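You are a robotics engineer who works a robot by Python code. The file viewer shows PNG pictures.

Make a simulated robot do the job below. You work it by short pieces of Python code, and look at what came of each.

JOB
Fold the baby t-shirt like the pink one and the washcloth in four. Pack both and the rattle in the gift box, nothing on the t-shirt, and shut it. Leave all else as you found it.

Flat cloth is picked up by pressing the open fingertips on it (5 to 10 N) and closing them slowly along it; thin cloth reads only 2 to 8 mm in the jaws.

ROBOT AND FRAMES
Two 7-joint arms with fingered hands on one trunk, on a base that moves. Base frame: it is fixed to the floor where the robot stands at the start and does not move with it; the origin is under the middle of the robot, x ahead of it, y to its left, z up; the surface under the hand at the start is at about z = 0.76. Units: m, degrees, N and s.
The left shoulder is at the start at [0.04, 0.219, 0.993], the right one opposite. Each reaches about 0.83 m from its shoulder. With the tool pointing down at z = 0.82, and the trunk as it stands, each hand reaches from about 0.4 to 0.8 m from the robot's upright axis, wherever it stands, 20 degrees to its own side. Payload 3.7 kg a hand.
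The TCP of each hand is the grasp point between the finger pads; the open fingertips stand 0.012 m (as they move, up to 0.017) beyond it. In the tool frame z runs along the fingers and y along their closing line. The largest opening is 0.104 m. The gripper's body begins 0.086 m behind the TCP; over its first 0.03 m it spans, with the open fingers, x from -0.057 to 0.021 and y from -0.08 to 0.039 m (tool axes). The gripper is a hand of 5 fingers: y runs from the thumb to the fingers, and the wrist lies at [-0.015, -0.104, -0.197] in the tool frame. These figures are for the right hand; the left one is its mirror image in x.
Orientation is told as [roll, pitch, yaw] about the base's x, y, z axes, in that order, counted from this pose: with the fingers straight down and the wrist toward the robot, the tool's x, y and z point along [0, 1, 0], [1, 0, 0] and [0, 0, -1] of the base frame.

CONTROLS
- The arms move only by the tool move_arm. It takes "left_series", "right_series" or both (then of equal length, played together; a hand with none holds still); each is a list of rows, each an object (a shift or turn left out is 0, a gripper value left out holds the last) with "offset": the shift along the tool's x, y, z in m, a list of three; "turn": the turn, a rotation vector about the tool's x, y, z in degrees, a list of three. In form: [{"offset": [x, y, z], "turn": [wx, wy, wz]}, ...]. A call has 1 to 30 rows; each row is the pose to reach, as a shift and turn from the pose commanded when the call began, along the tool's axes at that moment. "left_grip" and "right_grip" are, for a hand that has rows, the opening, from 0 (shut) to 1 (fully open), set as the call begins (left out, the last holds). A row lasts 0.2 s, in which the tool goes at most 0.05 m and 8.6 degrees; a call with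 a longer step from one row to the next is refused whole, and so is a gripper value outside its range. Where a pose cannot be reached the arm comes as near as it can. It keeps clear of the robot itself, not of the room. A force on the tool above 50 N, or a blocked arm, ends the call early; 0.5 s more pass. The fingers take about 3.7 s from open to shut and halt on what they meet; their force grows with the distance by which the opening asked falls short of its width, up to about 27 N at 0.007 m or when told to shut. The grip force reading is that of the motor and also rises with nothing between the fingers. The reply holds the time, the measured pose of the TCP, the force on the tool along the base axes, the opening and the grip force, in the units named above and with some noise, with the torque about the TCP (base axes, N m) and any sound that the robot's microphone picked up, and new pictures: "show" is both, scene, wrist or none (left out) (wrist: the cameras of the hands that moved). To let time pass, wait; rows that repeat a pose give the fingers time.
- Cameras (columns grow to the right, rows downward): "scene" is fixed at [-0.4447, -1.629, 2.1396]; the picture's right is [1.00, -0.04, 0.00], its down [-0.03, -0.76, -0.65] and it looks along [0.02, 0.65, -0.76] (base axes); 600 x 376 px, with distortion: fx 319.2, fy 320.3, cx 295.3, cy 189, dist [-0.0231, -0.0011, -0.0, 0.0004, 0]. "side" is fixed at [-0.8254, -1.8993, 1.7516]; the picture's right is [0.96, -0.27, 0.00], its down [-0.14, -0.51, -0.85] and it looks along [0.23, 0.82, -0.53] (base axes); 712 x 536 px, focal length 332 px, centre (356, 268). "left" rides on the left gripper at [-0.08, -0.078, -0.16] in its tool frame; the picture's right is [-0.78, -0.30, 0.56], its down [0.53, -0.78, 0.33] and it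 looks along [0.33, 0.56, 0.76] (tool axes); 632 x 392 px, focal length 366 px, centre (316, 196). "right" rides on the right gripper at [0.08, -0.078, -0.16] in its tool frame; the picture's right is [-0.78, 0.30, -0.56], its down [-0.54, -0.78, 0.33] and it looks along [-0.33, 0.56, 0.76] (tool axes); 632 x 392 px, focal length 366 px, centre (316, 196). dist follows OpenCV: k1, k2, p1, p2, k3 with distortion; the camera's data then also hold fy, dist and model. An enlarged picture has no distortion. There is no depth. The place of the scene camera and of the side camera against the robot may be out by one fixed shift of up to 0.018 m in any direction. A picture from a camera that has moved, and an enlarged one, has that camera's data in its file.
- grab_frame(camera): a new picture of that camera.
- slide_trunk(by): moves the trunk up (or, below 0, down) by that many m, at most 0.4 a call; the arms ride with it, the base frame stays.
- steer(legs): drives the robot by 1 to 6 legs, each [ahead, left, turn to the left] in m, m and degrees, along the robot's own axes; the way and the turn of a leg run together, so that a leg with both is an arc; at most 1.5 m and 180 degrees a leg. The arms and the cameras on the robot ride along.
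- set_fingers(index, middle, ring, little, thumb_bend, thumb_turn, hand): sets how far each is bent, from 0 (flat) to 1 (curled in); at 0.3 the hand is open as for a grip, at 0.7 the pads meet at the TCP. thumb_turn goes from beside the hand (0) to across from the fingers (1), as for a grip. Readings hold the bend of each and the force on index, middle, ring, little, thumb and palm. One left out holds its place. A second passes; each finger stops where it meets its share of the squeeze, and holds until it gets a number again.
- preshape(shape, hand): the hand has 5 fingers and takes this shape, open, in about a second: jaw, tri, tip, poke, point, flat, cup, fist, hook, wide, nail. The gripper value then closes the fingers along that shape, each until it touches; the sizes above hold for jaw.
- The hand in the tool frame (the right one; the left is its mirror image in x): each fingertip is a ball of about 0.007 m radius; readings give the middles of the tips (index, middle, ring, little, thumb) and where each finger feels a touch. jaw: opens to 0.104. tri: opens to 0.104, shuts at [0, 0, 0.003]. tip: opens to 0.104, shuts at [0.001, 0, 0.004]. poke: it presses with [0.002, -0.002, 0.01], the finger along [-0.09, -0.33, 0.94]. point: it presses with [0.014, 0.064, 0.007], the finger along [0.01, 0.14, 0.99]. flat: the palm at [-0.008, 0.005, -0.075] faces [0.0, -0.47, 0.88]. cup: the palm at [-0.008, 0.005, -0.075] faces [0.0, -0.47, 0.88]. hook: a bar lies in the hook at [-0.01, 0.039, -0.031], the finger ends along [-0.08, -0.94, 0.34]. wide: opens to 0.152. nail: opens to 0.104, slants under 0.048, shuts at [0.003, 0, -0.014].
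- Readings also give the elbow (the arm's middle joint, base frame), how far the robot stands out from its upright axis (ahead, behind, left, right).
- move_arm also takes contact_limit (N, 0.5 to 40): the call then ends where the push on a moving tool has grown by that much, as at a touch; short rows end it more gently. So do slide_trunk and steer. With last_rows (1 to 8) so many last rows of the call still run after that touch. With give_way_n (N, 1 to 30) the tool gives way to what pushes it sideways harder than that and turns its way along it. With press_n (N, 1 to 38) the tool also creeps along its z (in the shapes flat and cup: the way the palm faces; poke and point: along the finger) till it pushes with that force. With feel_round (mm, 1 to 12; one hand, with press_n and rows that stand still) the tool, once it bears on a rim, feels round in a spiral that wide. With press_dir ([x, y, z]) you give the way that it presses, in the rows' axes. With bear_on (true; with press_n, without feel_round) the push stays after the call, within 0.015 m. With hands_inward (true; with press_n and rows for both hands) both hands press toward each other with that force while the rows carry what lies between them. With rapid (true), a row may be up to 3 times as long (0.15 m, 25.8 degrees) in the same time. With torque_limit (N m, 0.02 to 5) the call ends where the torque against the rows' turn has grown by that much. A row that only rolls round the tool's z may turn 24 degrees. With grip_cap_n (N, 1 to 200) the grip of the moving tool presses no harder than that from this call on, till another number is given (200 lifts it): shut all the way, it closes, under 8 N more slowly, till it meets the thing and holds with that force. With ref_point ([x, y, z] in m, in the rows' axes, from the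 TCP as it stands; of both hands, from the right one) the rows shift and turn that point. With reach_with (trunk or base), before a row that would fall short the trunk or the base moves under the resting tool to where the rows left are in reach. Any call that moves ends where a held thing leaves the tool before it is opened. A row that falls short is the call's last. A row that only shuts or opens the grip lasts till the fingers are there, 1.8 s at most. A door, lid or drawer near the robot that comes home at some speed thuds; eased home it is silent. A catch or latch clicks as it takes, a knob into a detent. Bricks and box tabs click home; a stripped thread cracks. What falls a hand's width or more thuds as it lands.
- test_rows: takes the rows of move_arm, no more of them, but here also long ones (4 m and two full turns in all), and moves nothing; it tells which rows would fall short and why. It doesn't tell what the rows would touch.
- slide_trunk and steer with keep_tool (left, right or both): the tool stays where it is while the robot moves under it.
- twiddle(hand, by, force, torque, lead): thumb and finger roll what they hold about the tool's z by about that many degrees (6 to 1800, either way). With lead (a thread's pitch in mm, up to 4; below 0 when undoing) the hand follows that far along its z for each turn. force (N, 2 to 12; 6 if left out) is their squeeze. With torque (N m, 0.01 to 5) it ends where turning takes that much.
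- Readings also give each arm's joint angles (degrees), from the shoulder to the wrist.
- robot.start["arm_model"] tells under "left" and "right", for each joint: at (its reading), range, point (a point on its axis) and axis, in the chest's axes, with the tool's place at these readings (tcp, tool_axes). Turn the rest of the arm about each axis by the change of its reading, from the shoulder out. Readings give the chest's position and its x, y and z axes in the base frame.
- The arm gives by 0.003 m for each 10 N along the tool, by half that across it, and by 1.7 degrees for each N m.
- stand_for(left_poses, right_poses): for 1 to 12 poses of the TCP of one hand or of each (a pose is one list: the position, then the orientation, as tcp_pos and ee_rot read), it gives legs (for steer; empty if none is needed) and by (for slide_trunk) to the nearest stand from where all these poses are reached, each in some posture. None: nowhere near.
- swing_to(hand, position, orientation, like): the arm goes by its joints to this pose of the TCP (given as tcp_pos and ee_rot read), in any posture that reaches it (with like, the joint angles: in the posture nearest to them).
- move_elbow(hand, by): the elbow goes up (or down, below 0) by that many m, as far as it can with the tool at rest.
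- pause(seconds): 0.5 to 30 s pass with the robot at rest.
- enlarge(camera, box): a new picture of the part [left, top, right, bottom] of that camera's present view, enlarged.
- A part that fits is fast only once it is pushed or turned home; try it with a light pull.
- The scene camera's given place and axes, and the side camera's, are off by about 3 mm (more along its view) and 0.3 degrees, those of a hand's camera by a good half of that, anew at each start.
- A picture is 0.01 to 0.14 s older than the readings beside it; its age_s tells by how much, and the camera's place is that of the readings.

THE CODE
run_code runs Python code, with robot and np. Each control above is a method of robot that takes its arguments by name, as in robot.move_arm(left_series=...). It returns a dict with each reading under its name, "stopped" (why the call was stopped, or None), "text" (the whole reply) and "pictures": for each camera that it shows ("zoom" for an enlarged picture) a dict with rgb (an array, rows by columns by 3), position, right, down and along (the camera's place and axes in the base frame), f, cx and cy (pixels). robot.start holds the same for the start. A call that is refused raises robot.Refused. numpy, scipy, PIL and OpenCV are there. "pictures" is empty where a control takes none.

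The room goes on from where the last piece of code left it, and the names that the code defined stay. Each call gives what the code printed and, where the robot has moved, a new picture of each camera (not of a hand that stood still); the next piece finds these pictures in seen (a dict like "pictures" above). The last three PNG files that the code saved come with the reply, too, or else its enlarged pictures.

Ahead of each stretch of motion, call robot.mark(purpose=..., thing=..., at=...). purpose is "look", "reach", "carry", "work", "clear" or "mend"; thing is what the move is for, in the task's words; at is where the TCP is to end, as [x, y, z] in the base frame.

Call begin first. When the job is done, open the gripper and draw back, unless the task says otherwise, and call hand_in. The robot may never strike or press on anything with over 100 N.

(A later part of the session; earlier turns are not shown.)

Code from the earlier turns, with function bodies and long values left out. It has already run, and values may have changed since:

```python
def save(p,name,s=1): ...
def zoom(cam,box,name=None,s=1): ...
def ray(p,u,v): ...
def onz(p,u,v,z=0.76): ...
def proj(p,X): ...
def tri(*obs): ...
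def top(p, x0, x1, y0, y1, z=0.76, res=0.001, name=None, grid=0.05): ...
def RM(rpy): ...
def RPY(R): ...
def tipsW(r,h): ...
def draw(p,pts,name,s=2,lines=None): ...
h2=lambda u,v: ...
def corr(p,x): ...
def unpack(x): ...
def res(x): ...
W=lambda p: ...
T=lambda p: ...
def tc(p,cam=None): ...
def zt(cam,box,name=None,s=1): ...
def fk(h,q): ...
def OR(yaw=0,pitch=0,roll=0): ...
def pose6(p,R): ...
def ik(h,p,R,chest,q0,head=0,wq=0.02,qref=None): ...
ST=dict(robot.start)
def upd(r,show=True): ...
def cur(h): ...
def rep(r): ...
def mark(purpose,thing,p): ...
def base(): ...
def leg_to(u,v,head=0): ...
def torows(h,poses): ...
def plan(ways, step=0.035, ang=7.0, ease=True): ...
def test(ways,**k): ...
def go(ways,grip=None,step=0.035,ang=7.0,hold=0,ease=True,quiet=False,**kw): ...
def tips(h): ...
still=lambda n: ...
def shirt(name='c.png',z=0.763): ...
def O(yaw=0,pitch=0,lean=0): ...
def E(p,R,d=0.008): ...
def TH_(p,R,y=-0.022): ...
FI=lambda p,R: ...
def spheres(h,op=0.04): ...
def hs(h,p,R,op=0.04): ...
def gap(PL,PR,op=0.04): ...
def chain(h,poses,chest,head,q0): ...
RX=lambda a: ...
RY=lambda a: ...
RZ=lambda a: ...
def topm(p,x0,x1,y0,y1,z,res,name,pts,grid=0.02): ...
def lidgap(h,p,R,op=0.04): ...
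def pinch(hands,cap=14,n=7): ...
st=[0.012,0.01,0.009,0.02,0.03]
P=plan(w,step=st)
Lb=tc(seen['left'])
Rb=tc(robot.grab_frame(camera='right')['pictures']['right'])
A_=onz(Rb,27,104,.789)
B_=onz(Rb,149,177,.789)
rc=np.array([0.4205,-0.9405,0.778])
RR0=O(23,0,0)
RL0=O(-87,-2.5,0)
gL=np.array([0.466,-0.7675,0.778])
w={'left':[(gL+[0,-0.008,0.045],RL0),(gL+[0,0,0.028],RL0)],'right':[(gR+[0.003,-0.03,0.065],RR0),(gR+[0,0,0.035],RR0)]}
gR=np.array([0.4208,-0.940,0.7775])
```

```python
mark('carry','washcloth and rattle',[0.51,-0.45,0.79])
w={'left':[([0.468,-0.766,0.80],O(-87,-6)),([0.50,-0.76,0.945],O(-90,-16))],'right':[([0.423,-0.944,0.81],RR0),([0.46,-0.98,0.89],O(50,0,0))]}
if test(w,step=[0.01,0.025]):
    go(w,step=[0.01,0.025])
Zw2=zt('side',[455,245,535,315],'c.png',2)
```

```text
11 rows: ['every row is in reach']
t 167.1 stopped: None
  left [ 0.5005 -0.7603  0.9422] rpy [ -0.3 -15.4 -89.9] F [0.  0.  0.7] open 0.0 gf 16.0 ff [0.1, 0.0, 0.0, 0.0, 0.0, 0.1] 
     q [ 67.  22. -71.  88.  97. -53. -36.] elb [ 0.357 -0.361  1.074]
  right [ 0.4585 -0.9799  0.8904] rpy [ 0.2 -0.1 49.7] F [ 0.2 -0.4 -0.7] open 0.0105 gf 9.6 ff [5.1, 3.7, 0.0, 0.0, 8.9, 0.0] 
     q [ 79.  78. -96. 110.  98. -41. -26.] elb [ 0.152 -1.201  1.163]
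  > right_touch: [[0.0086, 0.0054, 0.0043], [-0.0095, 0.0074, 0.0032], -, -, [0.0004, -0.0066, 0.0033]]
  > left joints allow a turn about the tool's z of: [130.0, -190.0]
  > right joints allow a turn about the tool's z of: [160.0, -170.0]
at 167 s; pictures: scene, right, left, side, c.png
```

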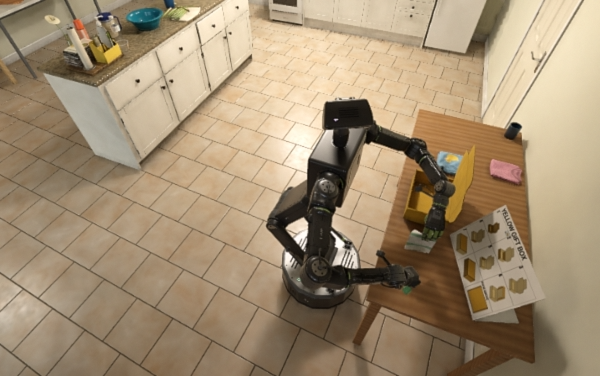

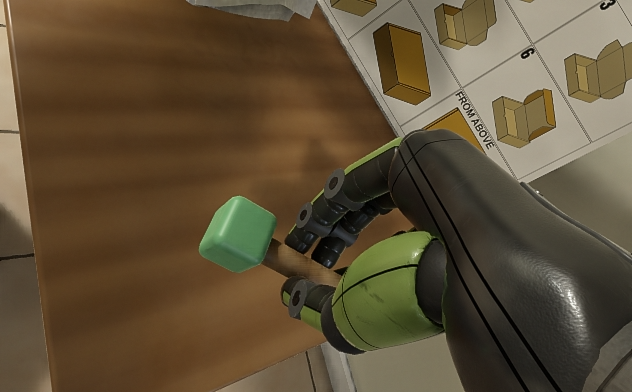

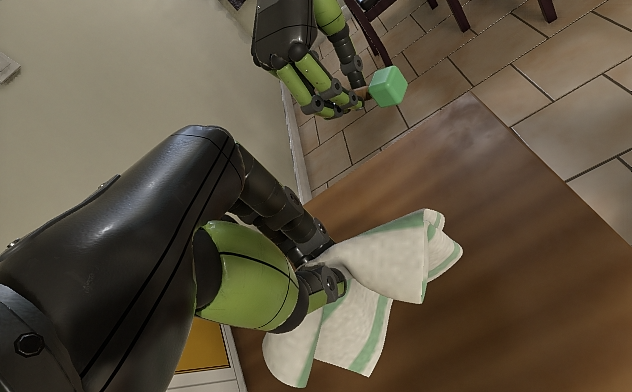

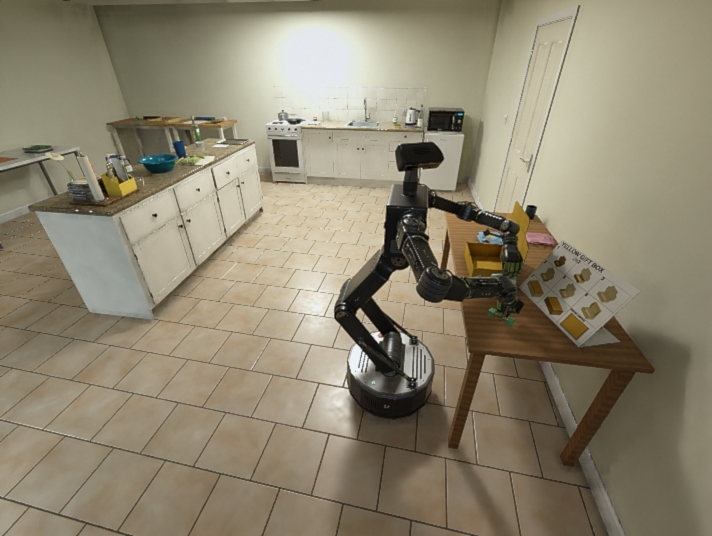

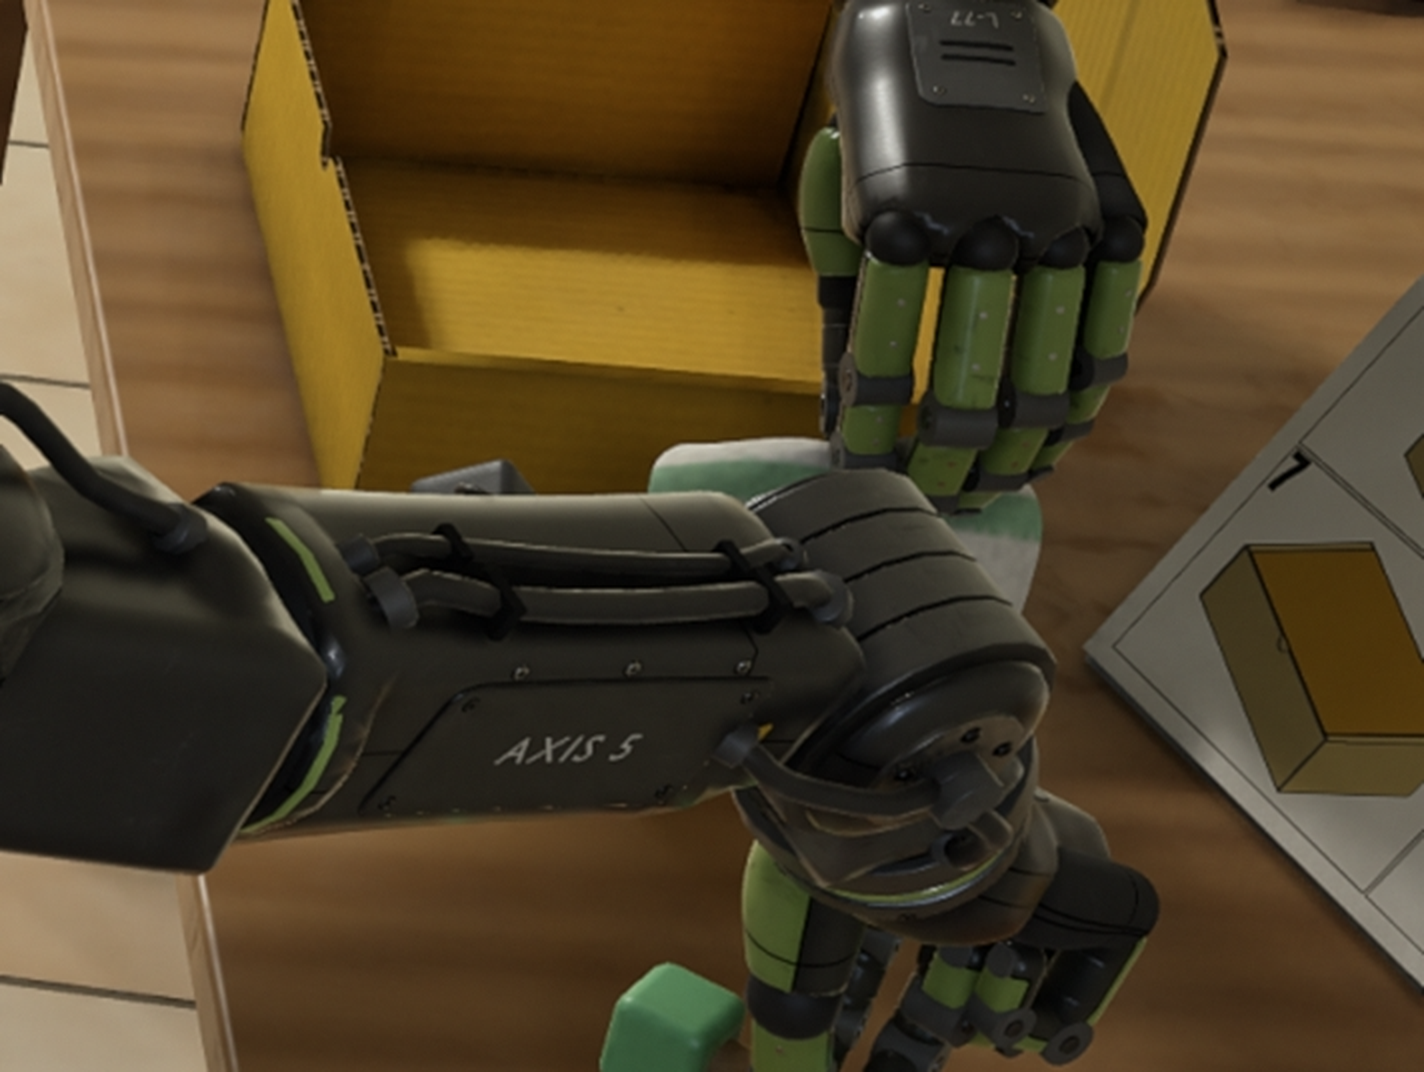

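```python
c_,hd=base()
upd(robot.steer(legs=[leg_to(c_[0]+0.008,c_[1]+0.295,0)]));print(base())
Zw2=zt('side',[455,225,535,295],'c.png',2)
Zw=zt('scene',[400,165,480,225],'b.png',2)
La=zt('left',[250,130,550,392],'a.png',2)
```

```text
t 169.9 stopped: None
  left [ 0.5114 -0.4616  0.9423] rpy [ -0.2 -15.7 -89.7] F [ 0.  -0.1 -0.9] open 0.0 gf 16.2 ff [0.0, 0.1, 0.1, 0.0, 0.1, 0.1] 
     q [ 67.  22. -71.  88.  97. -53. -36.] elb [ 0.367 -0.059  1.069]
  right [ 0.4711 -0.6795  0.8911] rpy [ 0.  -0.1 50.1] F [-0.9  0.5 -0.3] open 0.0107 gf 10.2 ff [5.5, 3.7, 0.0, 0.0, 9.1, 0.1] 
     q [ 79.  78. -96. 110.  98. -41. -26.] elb [ 0.164 -0.906  1.164]
  > right_touch: [[0.0093, 0.0067, 0.0038], [-0.0084, 0.007, 0.0037], -, -, [0.0006, -0.0072, 0.004]]
(array([ 0.0486, -0.3796,  1.1822]), -0.8000000000000007)
at 171 s; pictures: scene, right, left, side, c.png, b.png, a.png
```

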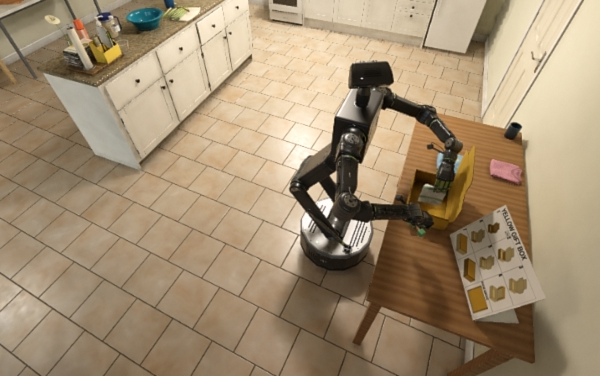

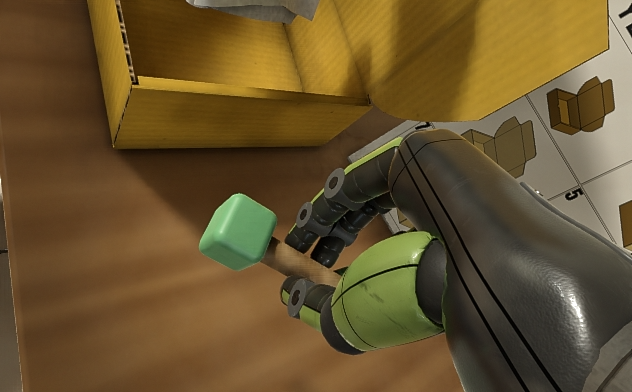

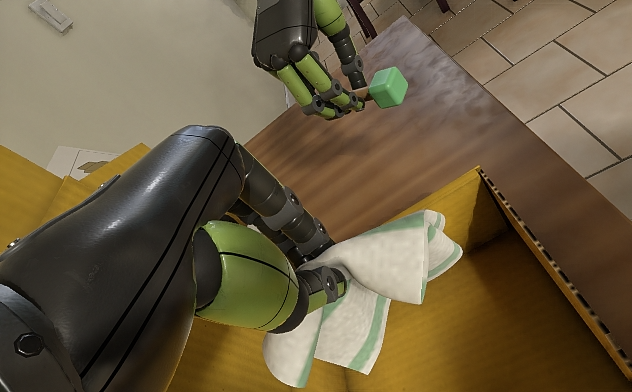

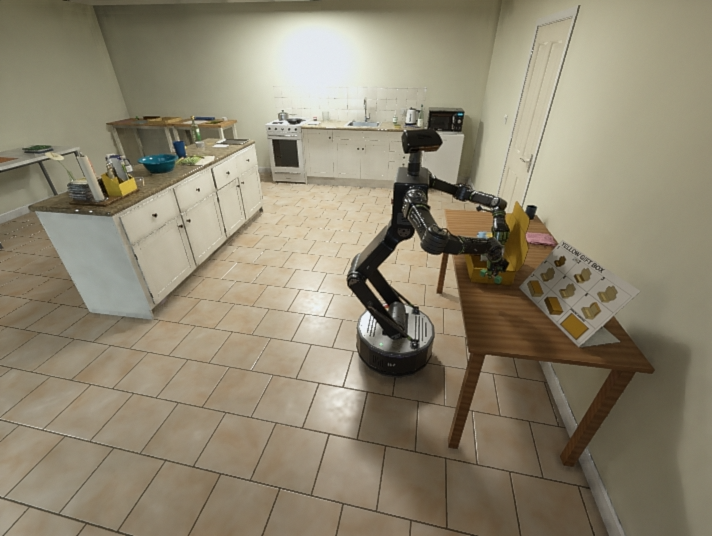

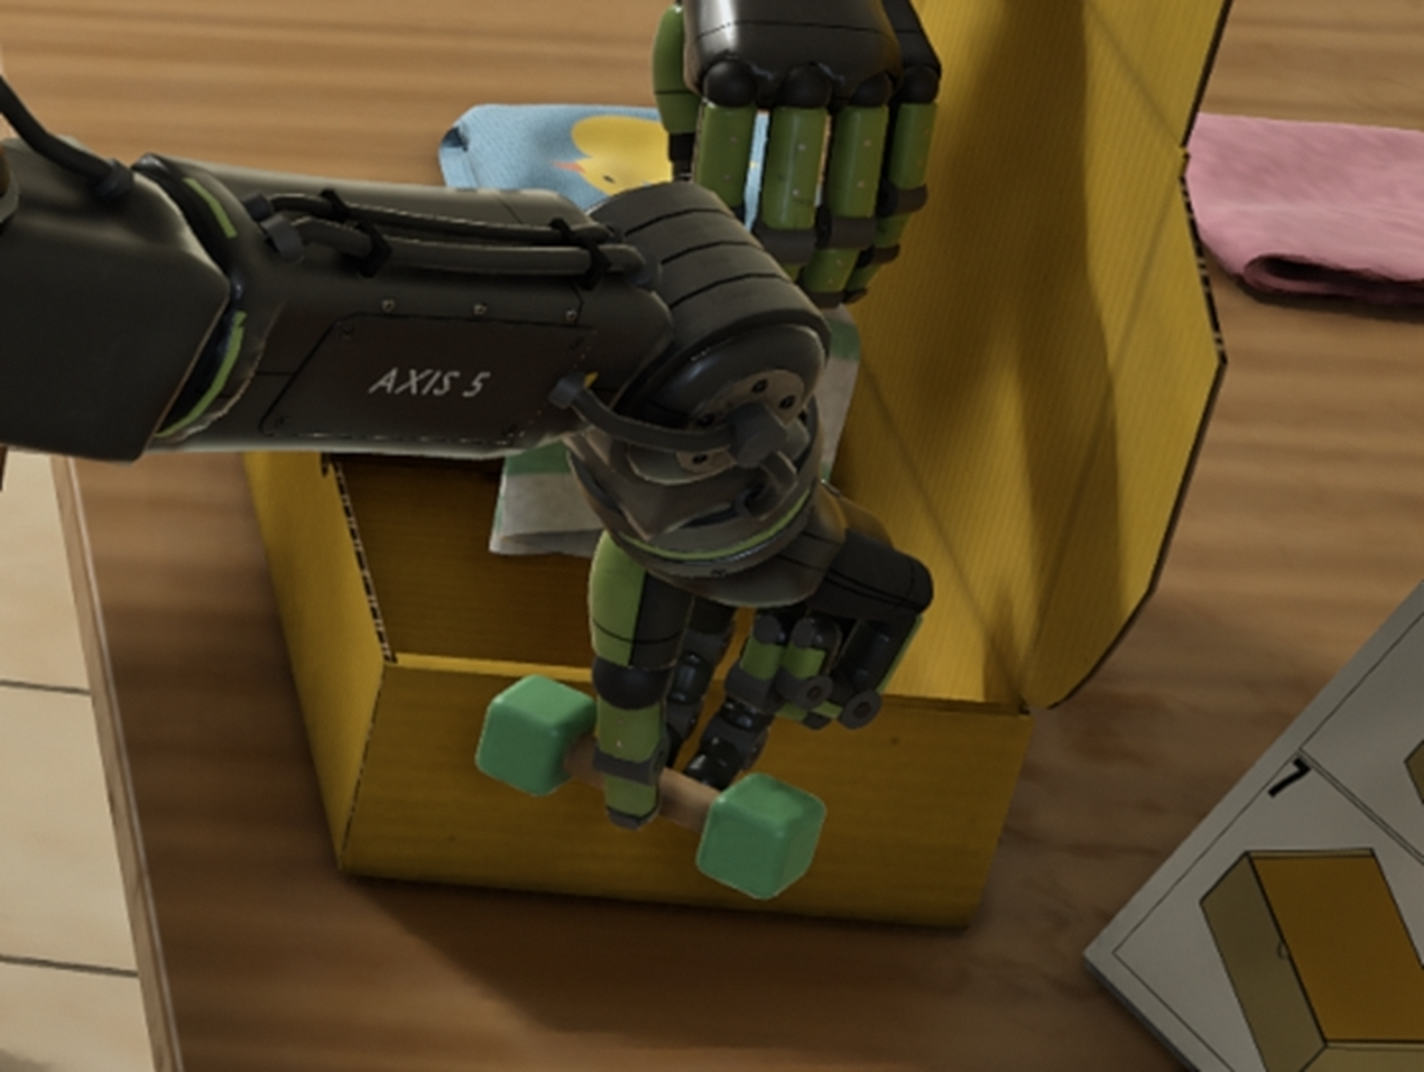

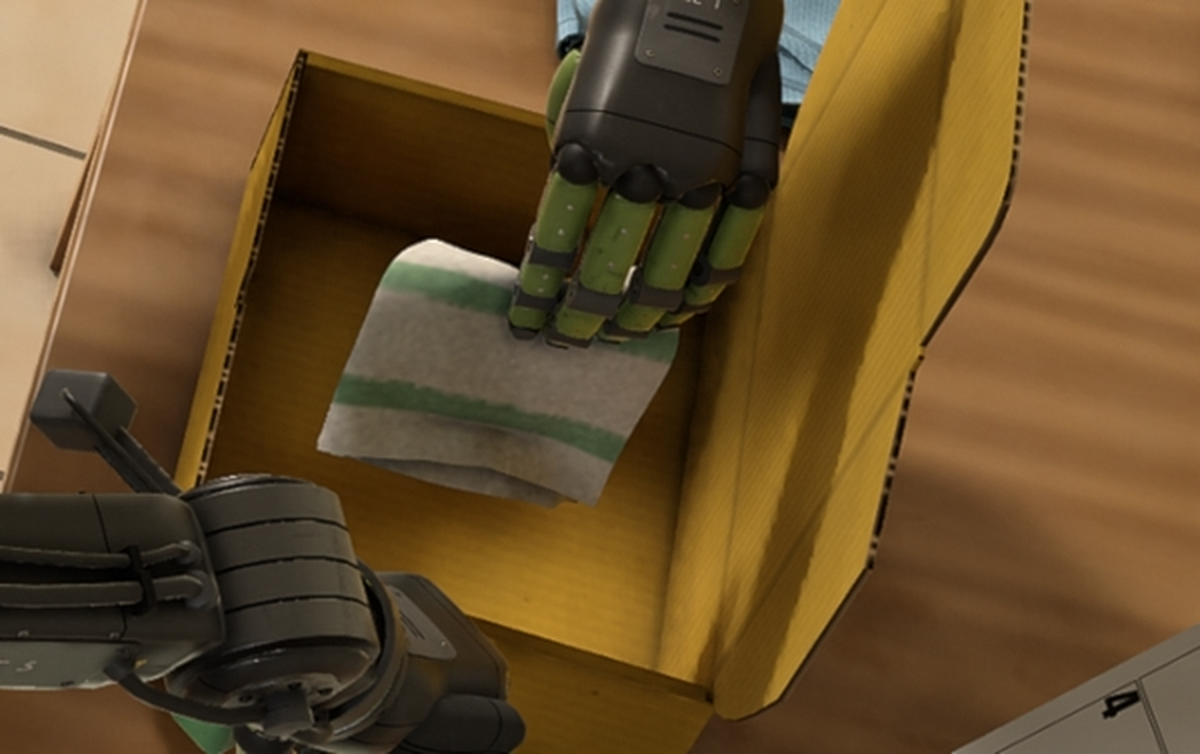

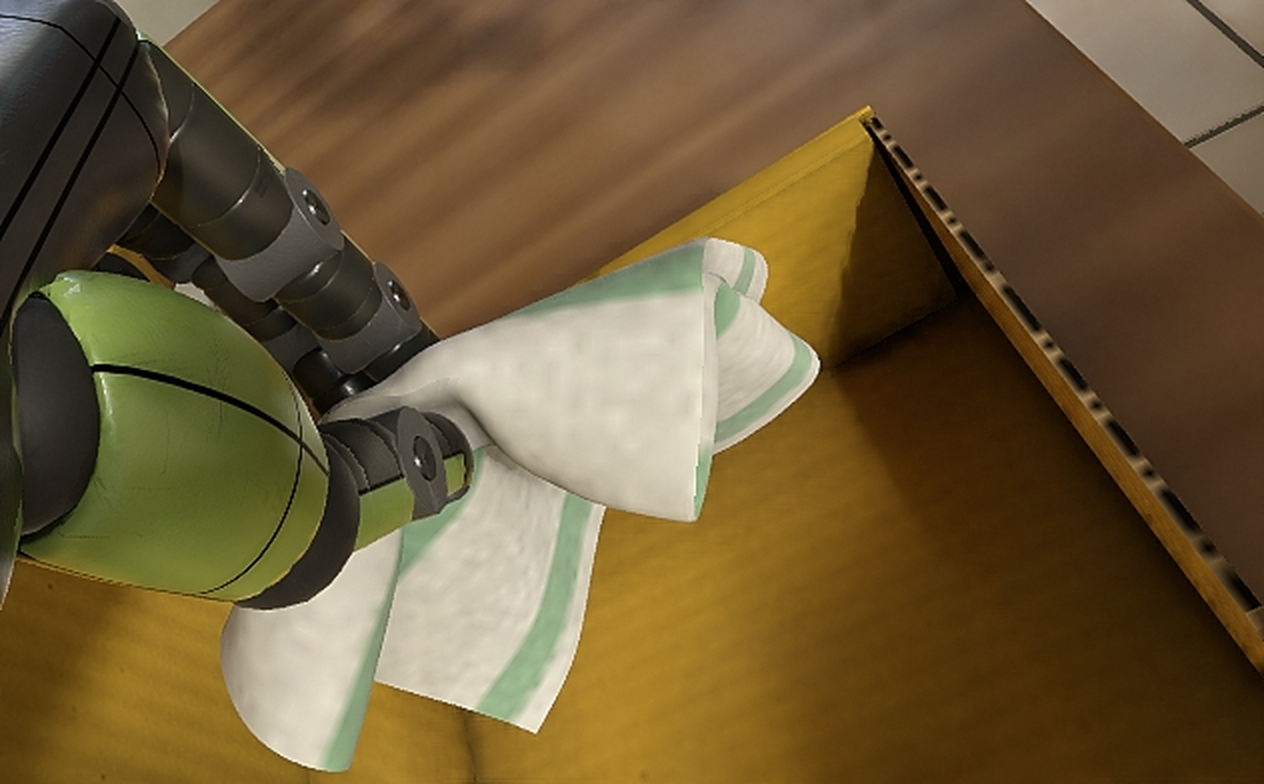

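```python
print(tri((Zw,*h2(318,447)),(Zw2,*h2(492,550)),(La,*h2(767,268))))
def onplane(p,u,v,ax,val):
    o,d=ray(p,u,v);return o+d*(val-o[ax])/d[ax]
for uu in(0.445,0.452,0.46):print(onplane(La,*h2(820,365),0,uu))
for uu in(0.555,0.565,0.575):print(onplane(La,*h2(537,733),0,uu))
print('boxFR',onz(La,*h2(868,106),.847),onz(tc(seen['right']),132,85,.847),onz(tc(seen['right']),369,105,.847))
```

```text
(array([ 0.4526, -0.5054,  0.8709]), [0.0019, 0.0028, 0.0013])
[ 0.445  -0.4289  0.9475]
[ 0.452  -0.468   0.8868]
[ 0.46   -0.5127  0.8174]
[ 0.555  -0.4487  0.8365]
[ 0.565  -0.457   0.8173]
[ 0.575  -0.4652  0.7981]
boxFR [ 0.4147 -0.5541  0.847 ] [ 0.4127 -0.5529  0.847 ] [ 0.613  -0.5524  0.847 ]
at 171 s; pictures: none, as the robot has not moved
```

```python
mark('carry','washcloth',[0.513,-0.44,0.78])
w={'left':[([0.513,-0.488,0.90],O(-90,-16)),([0.513,-0.494,0.856],O(-90,-16)),([0.513,-0.457,0.836],O(-90,-16)),([0.513,-0.432,0.805],O(-90,-10)),([0.513,-0.421,0.783],O(-90,-4))]}
st=[0.02,0.015,0.012,0.012,0.01]
P=plan(w,step=st)
def wallgap(h,p,R,op=0.0):
    a,ra=hs(h,p,R,op);m=a[:,2]-ra<0.849
    if not m.any(): return 9
    return round(float(min((a[m,1]-ra[m]+0.543).min(),(-0.262-a[m,1]-ra[m]).min(),(a[m,0]-ra[m]-0.417).min(),(0.616-a[:,0]-ra).min())),3)
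print([wallgap('left',*a) for a in P['left']],[float(gap(a,cur('right'),0.01)[0]) for a in P['left']])
if test(w,step=st):
    go(w,step=st)
Zw=zt('scene',[395,175,475,235],'b.png',2)
top(tc(robot.grab_frame(camera='left')['pictures']['left']),0.38,0.65,-0.6,-0.3,z=0.770,res=0.0004,name='a.png',grid=0.02);
```

```text
[9, 9, 9, 9, 9, 0.03, 0.03, 0.03, 0.03, 0.03, 0.03, 0.03, 0.03, 0.03, 0.03, 0.03] [0.134, 0.121, 0.111, 0.107, 0.106, 0.107, 0.114, 0.127, 0.141, 0.151, 0.161, 0.17, 0.179, 0.184, 0.188, 0.189]
16 rows: ['every row is in reach']
t 174.4 stopped: None
  left [ 0.5129 -0.4216  0.7849] rpy [  0.2  -3.8 -90. ] F [-0.   0.3  0.4] open 0.0 gf 16.6 ff [0.1, 0.0, 0.0, 0.0, 0.2, 0.0] 
     q [ 58.  20. -78.  76.  89. -51. -47.] elb [ 0.349 -0.075  1.024]
  right [ 0.4707 -0.6808  0.8898] rpy [ 0.  -0.1 50. ] F [ 0.3 -0.5 -0.7] open 0.0107 gf 10.3 ff [5.0, 3.4, 0.1, 0.1, 8.4, 0.1] 
     q [ 80.  78. -96. 110.  98. -41. -26.] elb [ 0.163 -0.905  1.163]
  > right_touch: [[0.0075, 0.0067, 0.0036], [-0.0096, 0.0076, 0.0044], -, -, [-0.0001, -0.0071, 0.0039]]
  > left joints allow a turn about the tool's z of: [70.0, -160.0]
at 174 s; pictures: scene, left, side, b.png, a.png
```

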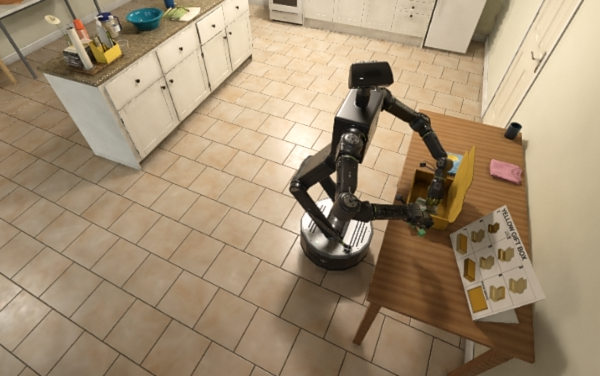

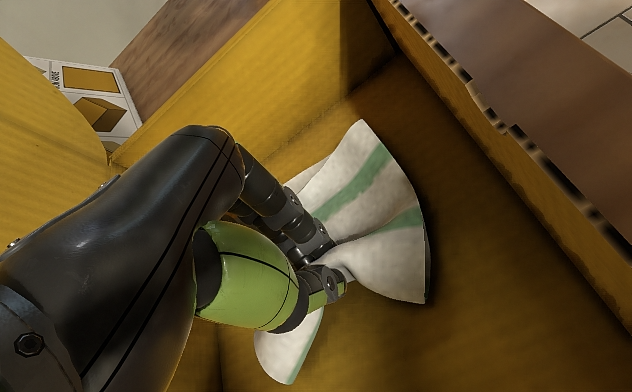

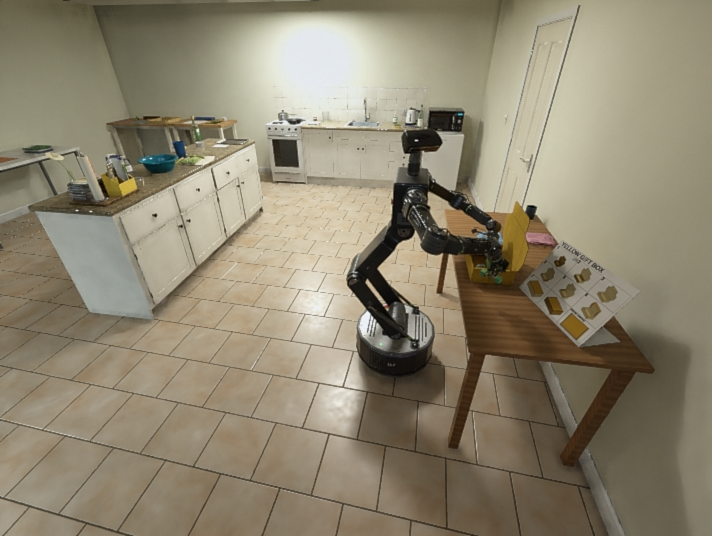

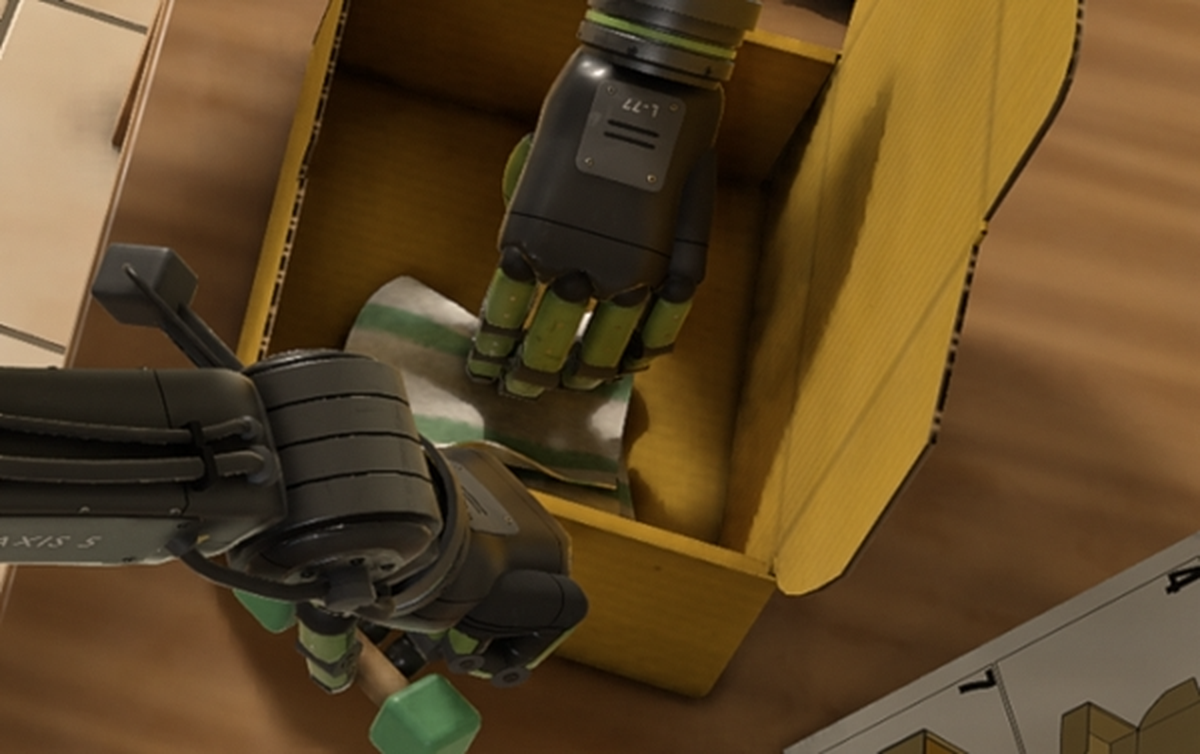

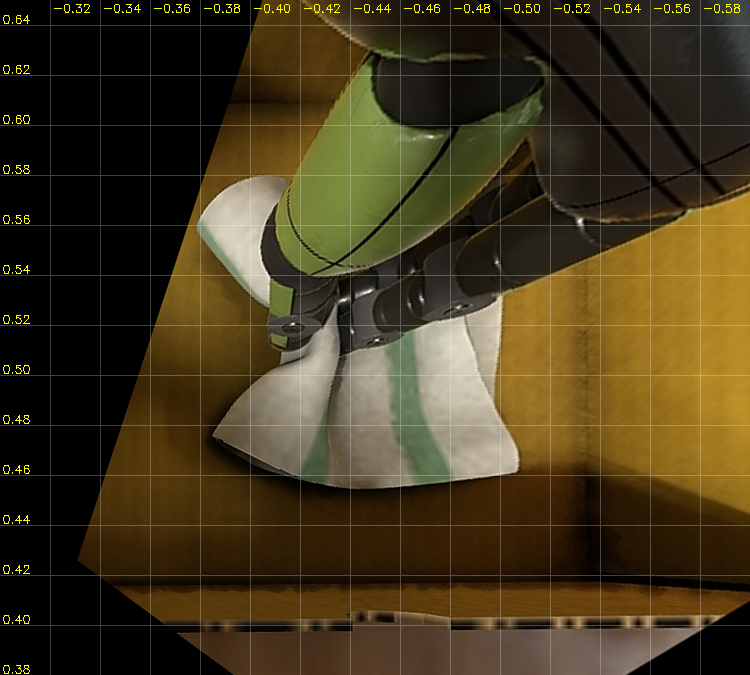

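```python
go({'left':[([0.513,-0.427,0.7805],O(-90,-4))]},step=0.004,quiet=True)
mark('clear','washcloth',[0.513,-0.42,0.83])
upd(robot.move_arm(left_series=still(2),left_grip=0.5),False)
go({'left':[([0.513,-0.42,0.83],O(-90,-4))]},step=0.015)
Zw=zt('scene',[395,175,475,235],'b.png',2)
top(tc(robot.grab_frame(camera='left')['pictures']['left']),0.38,0.65,-0.6,-0.3,z=0.775,res=0.0004,name='a.png',grid=0.02);
```

```text
t 178.3 stopped: None
  left [ 0.5148 -0.4201  0.8299] rpy [ -0.1  -4.2 -90.1] F [ 0.   0.9 -0.1] open 0.0516 gf 0.0 ff [0.0, 0.1, 0.0, 0.0, 0.0, 0.1] 
     q [ 62.  22. -78.  81.  90. -53. -42.] elb [ 0.358 -0.063  1.045]
  right [ 0.4707 -0.6805  0.8898] rpy [ 0.  -0.1 50. ] F [ 0.2 -0.1 -1.3] open 0.0107 gf 10.2 ff [5.0, 3.4, 0.0, 0.1, 8.6, 0.0] 
     q [ 79.  78. -96. 110.  98. -41. -26.] elb [ 0.163 -0.905  1.168]
  > right_touch: [[0.0078, 0.0073, 0.0036], [-0.0093, 0.0068, 0.0039], -, -, [-0.0004, -0.0066, 0.004]]
  > left joints allow a turn about the tool's z of: [90.0, -210.0]
at 178 s; pictures: scene, left, side, b.png, a.png
```

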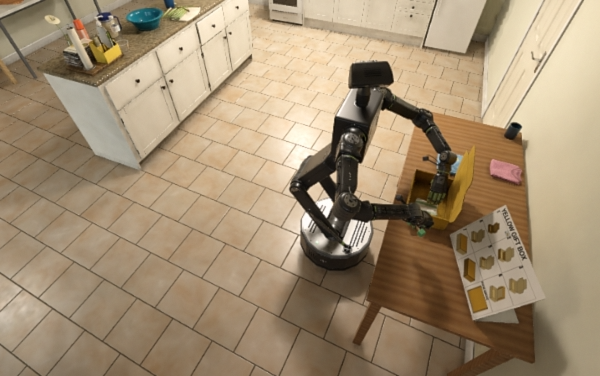

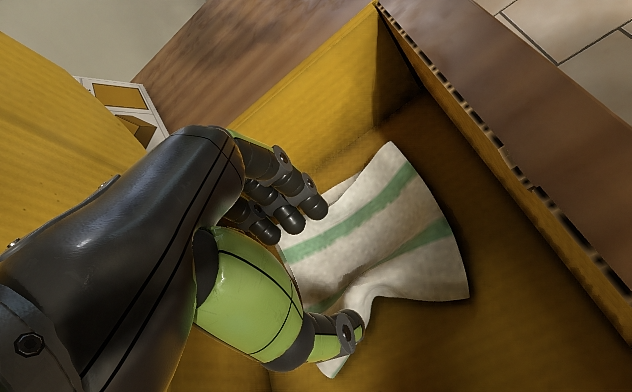

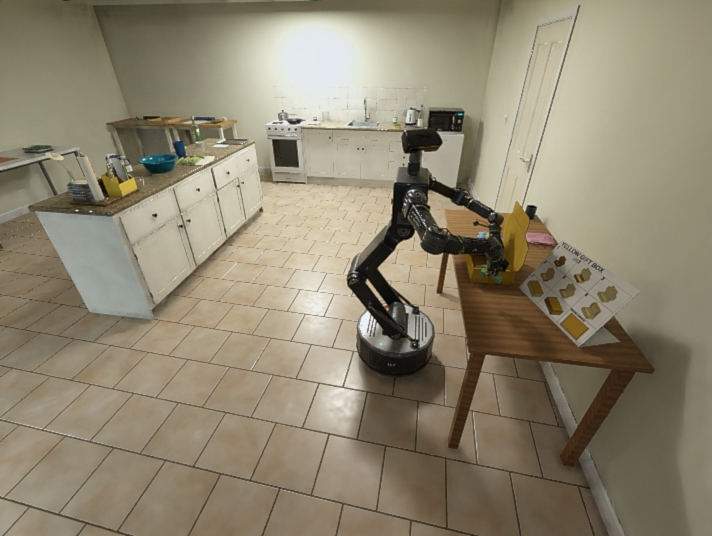

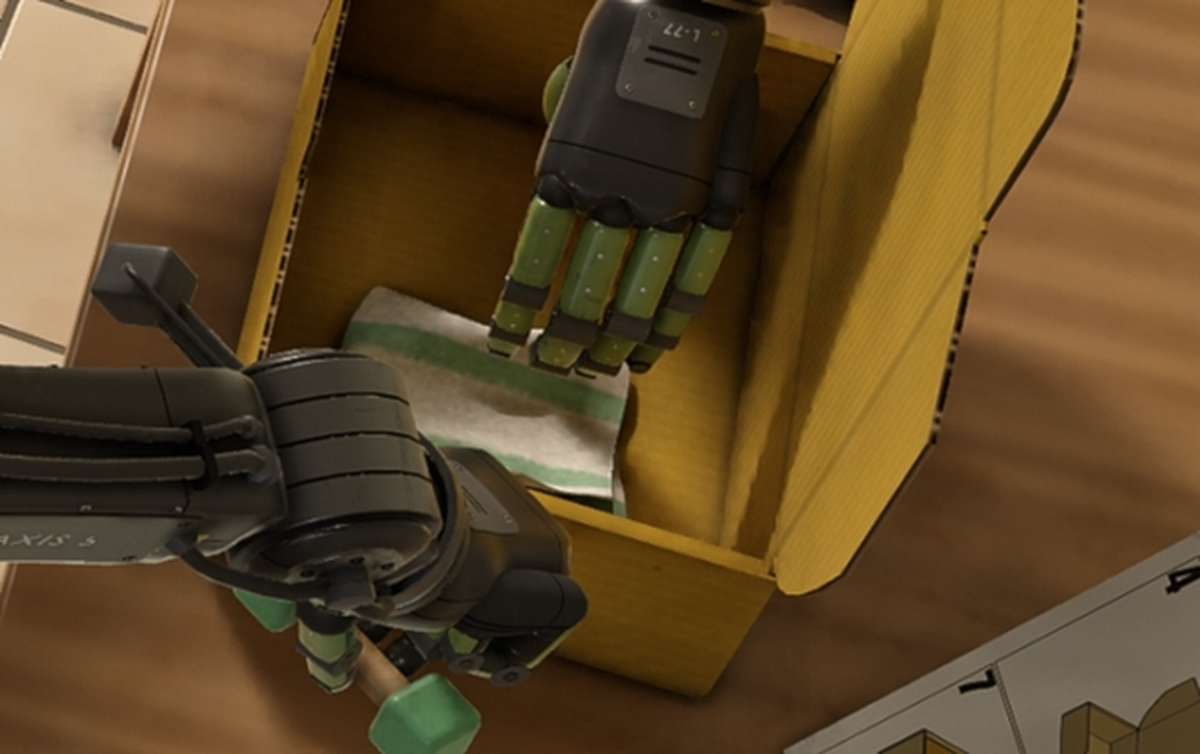

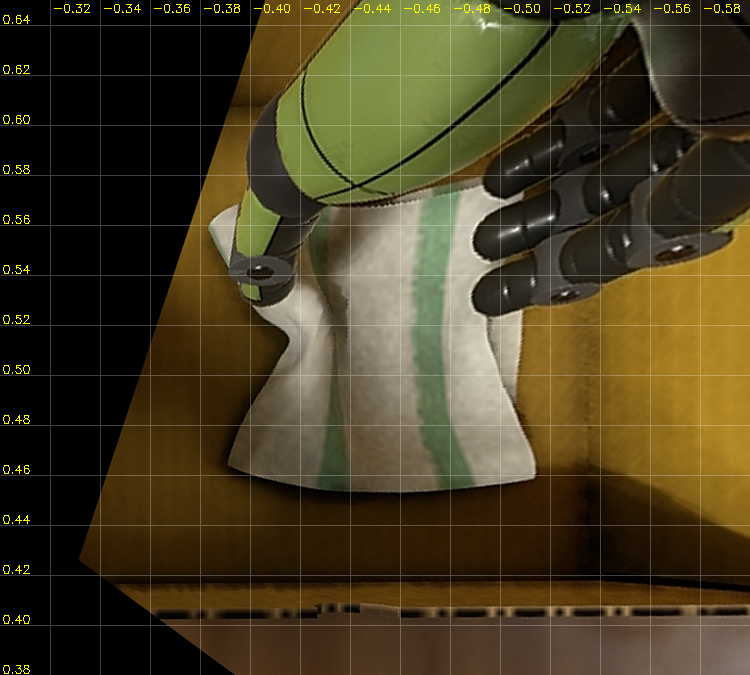

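```python
mark('work','washcloth',[0.513,-0.435,0.78])
Rq=O(-90,1,0)
go({'left':[([0.513,-0.441,0.812],Rq),([0.513,-0.443,0.781],Rq)]},grip=0.11,step=[0.005,0.006],quiet=True);print(ST['left_opening'],cur('left')[0],ST['left_ft_force'])
go({'left':[([0.513,-0.432,0.781],Rq)]},grip=0.58,step=0.0013,ease=False,quiet=True);print(ST['left_opening'],cur('left')[0],ST['left_ft_force'])
go({'left':[([0.513,-0.42,0.85],Rq)]},step=0.018)
Zw=zt('scene',[395,175,475,235],'b.png',2)
top(tc(robot.grab_frame(camera='left')['pictures']['left']),0.38,0.65,-0.6,-0.3,z=0.775,res=0.0004,name='a.png',grid=0.02);
```

```text
0.0113 [ 0.5116 -0.4426  0.7795] [-0.6, -0.7, 1.1]
0.0597 [ 0.5136 -0.4317  0.7799] [-0.5, 0.4, 0.3]
t 184.6 stopped: None
  left [ 0.5131 -0.4197  0.852 ] rpy [  0.1   1.  -90.2] F [-0.1  0.5  0.3] open 0.0597 gf 0.1 ff [0.0, 0.0, 0.1, 0.0, 0.0, 0.1] 
     q [ 66.  20. -79.  83.  87. -58. -35.] elb [ 0.369 -0.071  1.066]
  right [ 0.4707 -0.6805  0.8897] rpy [ 0.  -0.1 50. ] F [-0.9 -0.4  0.2] open 0.0098 gf 9.9 ff [4.4, 3.8, 0.1, 0.1, 8.2, 0.1] 
     q [ 79.  78. -96. 110.  98. -41. -26.] elb [ 0.163 -0.905  1.168]
  > right_touch: [[0.0082, 0.0071, 0.0057], [-0.0092, 0.0073, 0.0035], -, -, [-0.0004, -0.0068, 0.0043]]
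  > left joints allow a turn about the tool's z of: [80.0, -200.0]
at 185 s; pictures: scene, left, side, b.png, a.png
```

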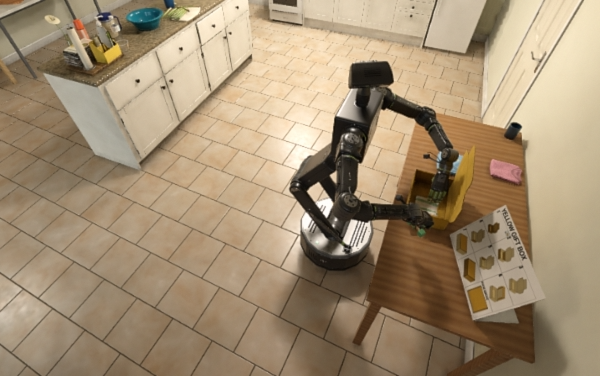

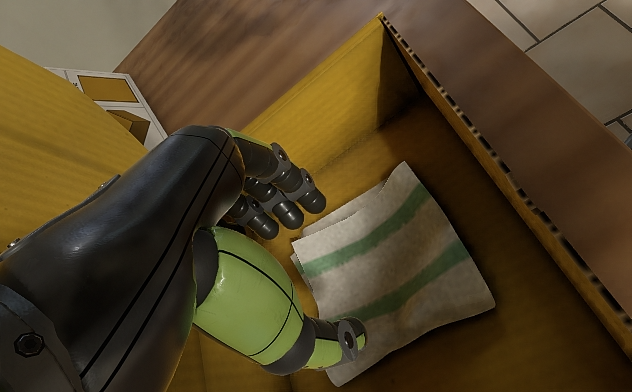

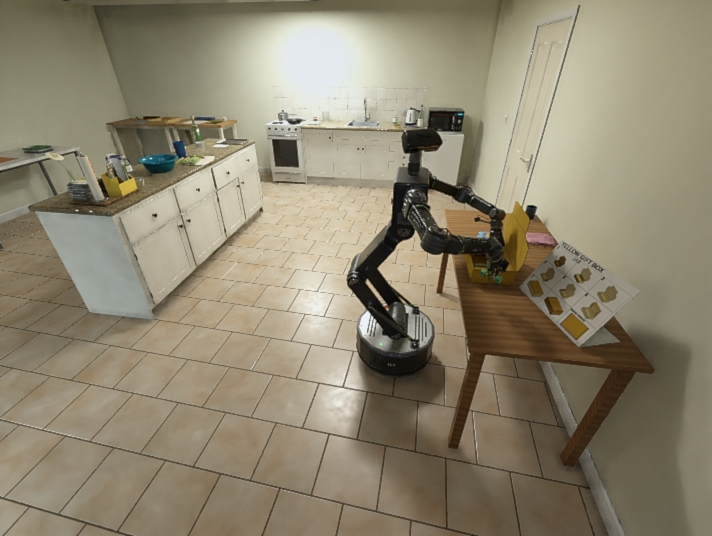

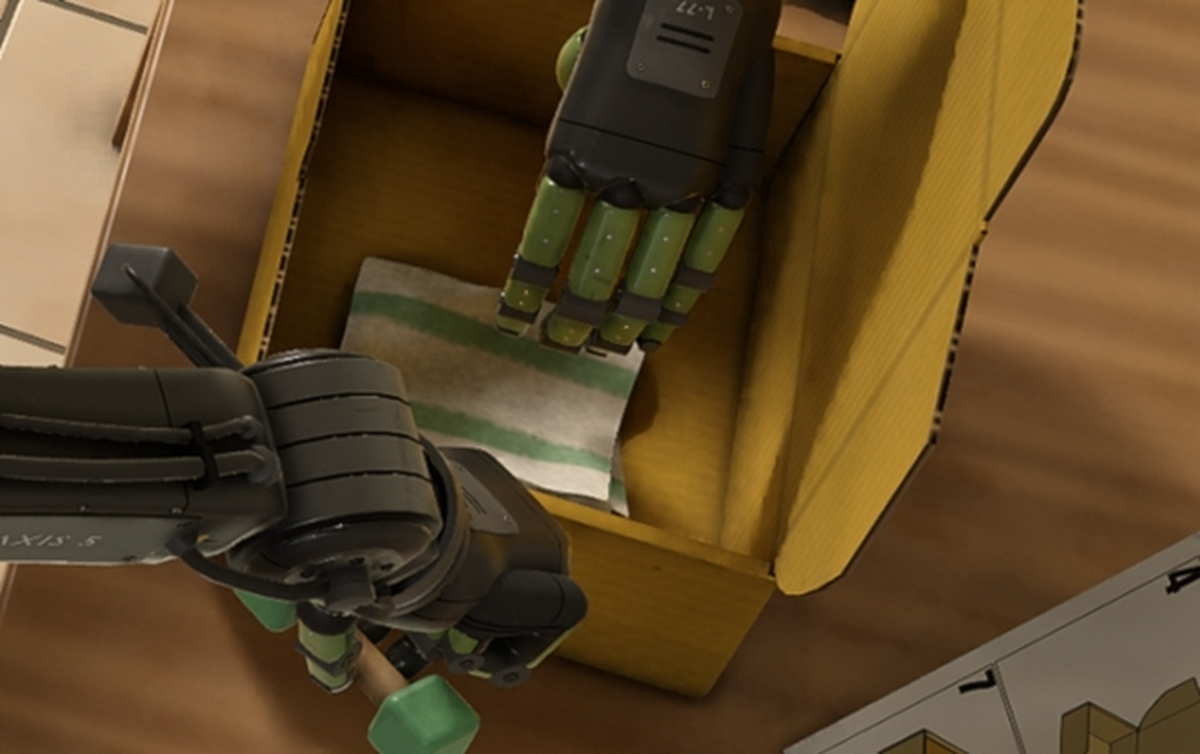

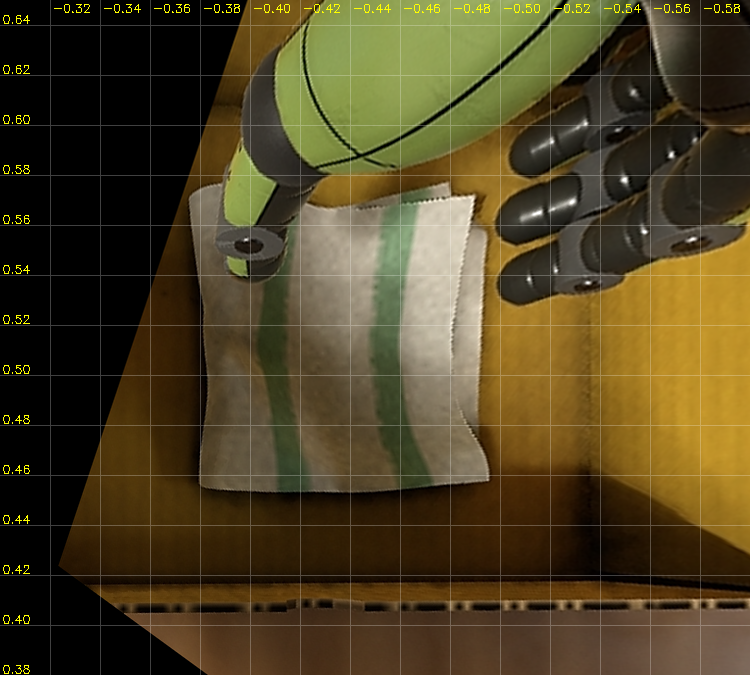

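```python
Rp=O(90,15,0);gp=np.array([0.522,-0.507,0.787])
w={'left':[([0.513,-0.37,0.885],O(-90,-2)),([0.52,-0.27,0.895],O(-90,-2)),([0.525,-0.24,0.895],O(-90,-2)),([0.525,-0.23,0.895],O(-90,-2))],
   'right':[([0.49,-0.62,0.895],O(68,7,0)),([0.52,-0.512,0.885],Rp),(gp+[0,0.001,0.03],Rp),(gp,Rp)]}
st=[0.03,0.03,0.02,0.008]
P=plan(w,step=st);print([wallgap('right',*a,0.01) for a in P['right']],[float(gap(a,b,0.05)[0]) for a,b in zip(P['left'],P['right'])])
if test(w,step=st):
    mark('carry','rattle',gp)
    go(w,step=st)
    go({'right':[(gp-[0,0,0.007],Rp)]},step=0.002,ease=False,contact_limit=2.0)
Zw=zt('scene',[395,175,475,235],'b.png',2)
```

```text
[9, 9, 9, 9, 9, 9, 9, 9, 0.014, 0.014, 0.014, 0.014, 0.012, 0.012, 0.012] [0.145, 0.137, 0.131, 0.125, 0.118, 0.115, 0.117, 0.127, 0.14, 0.151, 0.159, 0.165, 0.171, 0.175, 0.176]
15 rows: ['every row is in reach']
t 188.5 stopped: None
  left [ 0.5239 -0.232   0.8932] rpy [ -0.2  -1.9 -89.7] F [-0.4  0.5 -0.2] open 0.0597 gf 0.0 ff [0.1, 0.0, 0.0, 0.0, 0.0, 0.1] 
     q [ 65.  46. -70.  90. 104. -67. -56.] elb [0.299 0.057 1.088]
  right [ 0.5223 -0.5049  0.7875] rpy [-0.2 14.9 89.9] F [ 0.2  0.5 -0.1] open 0.0094 gf 10.4 ff [5.2, 3.6, 0.1, 0.1, 9.0, 0.1] 
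     q [ 75.  34. -99.  82.  96. -54. -46.] elb [ 0.346 -0.76   1.106]
  > right_touch: [[0.0088, 0.006, 0.0034], [-0.0089, 0.0076, 0.0036], -, -, [0.001, -0.007, 0.0048]]
  > left joints allow a turn about the tool's z of: [130.0, -200.0]
  > right joints allow a turn about the tool's z of: [200.0, -120.0]
t 190.0 stopped: stopped in row 4 (right hand): the force on the tool changed by as much as was asked; the commanded pose now lies on the row's line, as far along as the tool got
  left [ 0.5239 -0.2321  0.893 ] rpy [ -0.2  -1.9 -89.7] F [1.1 0.1 0.4] open 0.0597 gf 0.1 ff [0.1, 0.0, 0.0, 0.0, 0.0, 0.1] 
     q [ 65.  46. -70.  90. 104. -67. -56.] elb [0.299 0.057 1.088]
  right [ 0.5212 -0.5075  0.7826] rpy [ 0.2 15.  90. ] F [ 0.5 -0.3  1. ] open 0.0094 gf 9.9 ff [5.6, 4.3, 0.0, 0.0, 10.2, 0.0] 
     q [ 74.  33. -99.  82.  96. -54. -47.] elb [ 0.347 -0.76   1.102]
  > right_touch: [[0.0088, 0.0055, 0.0038], [-0.0084, 0.0053, 0.003], -, -, [0.0006, -0.0083, 0.004]]
  > right joints allow a turn about the tool's z of: [200.0, -120.0]
  > stopped in row 4 (right hand): the force on the tool changed by as much as was asked; the commanded pose now lies on the row's line, as far along as the tool got
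at 190 s; pictures: scene, right, left, side, b.png
```

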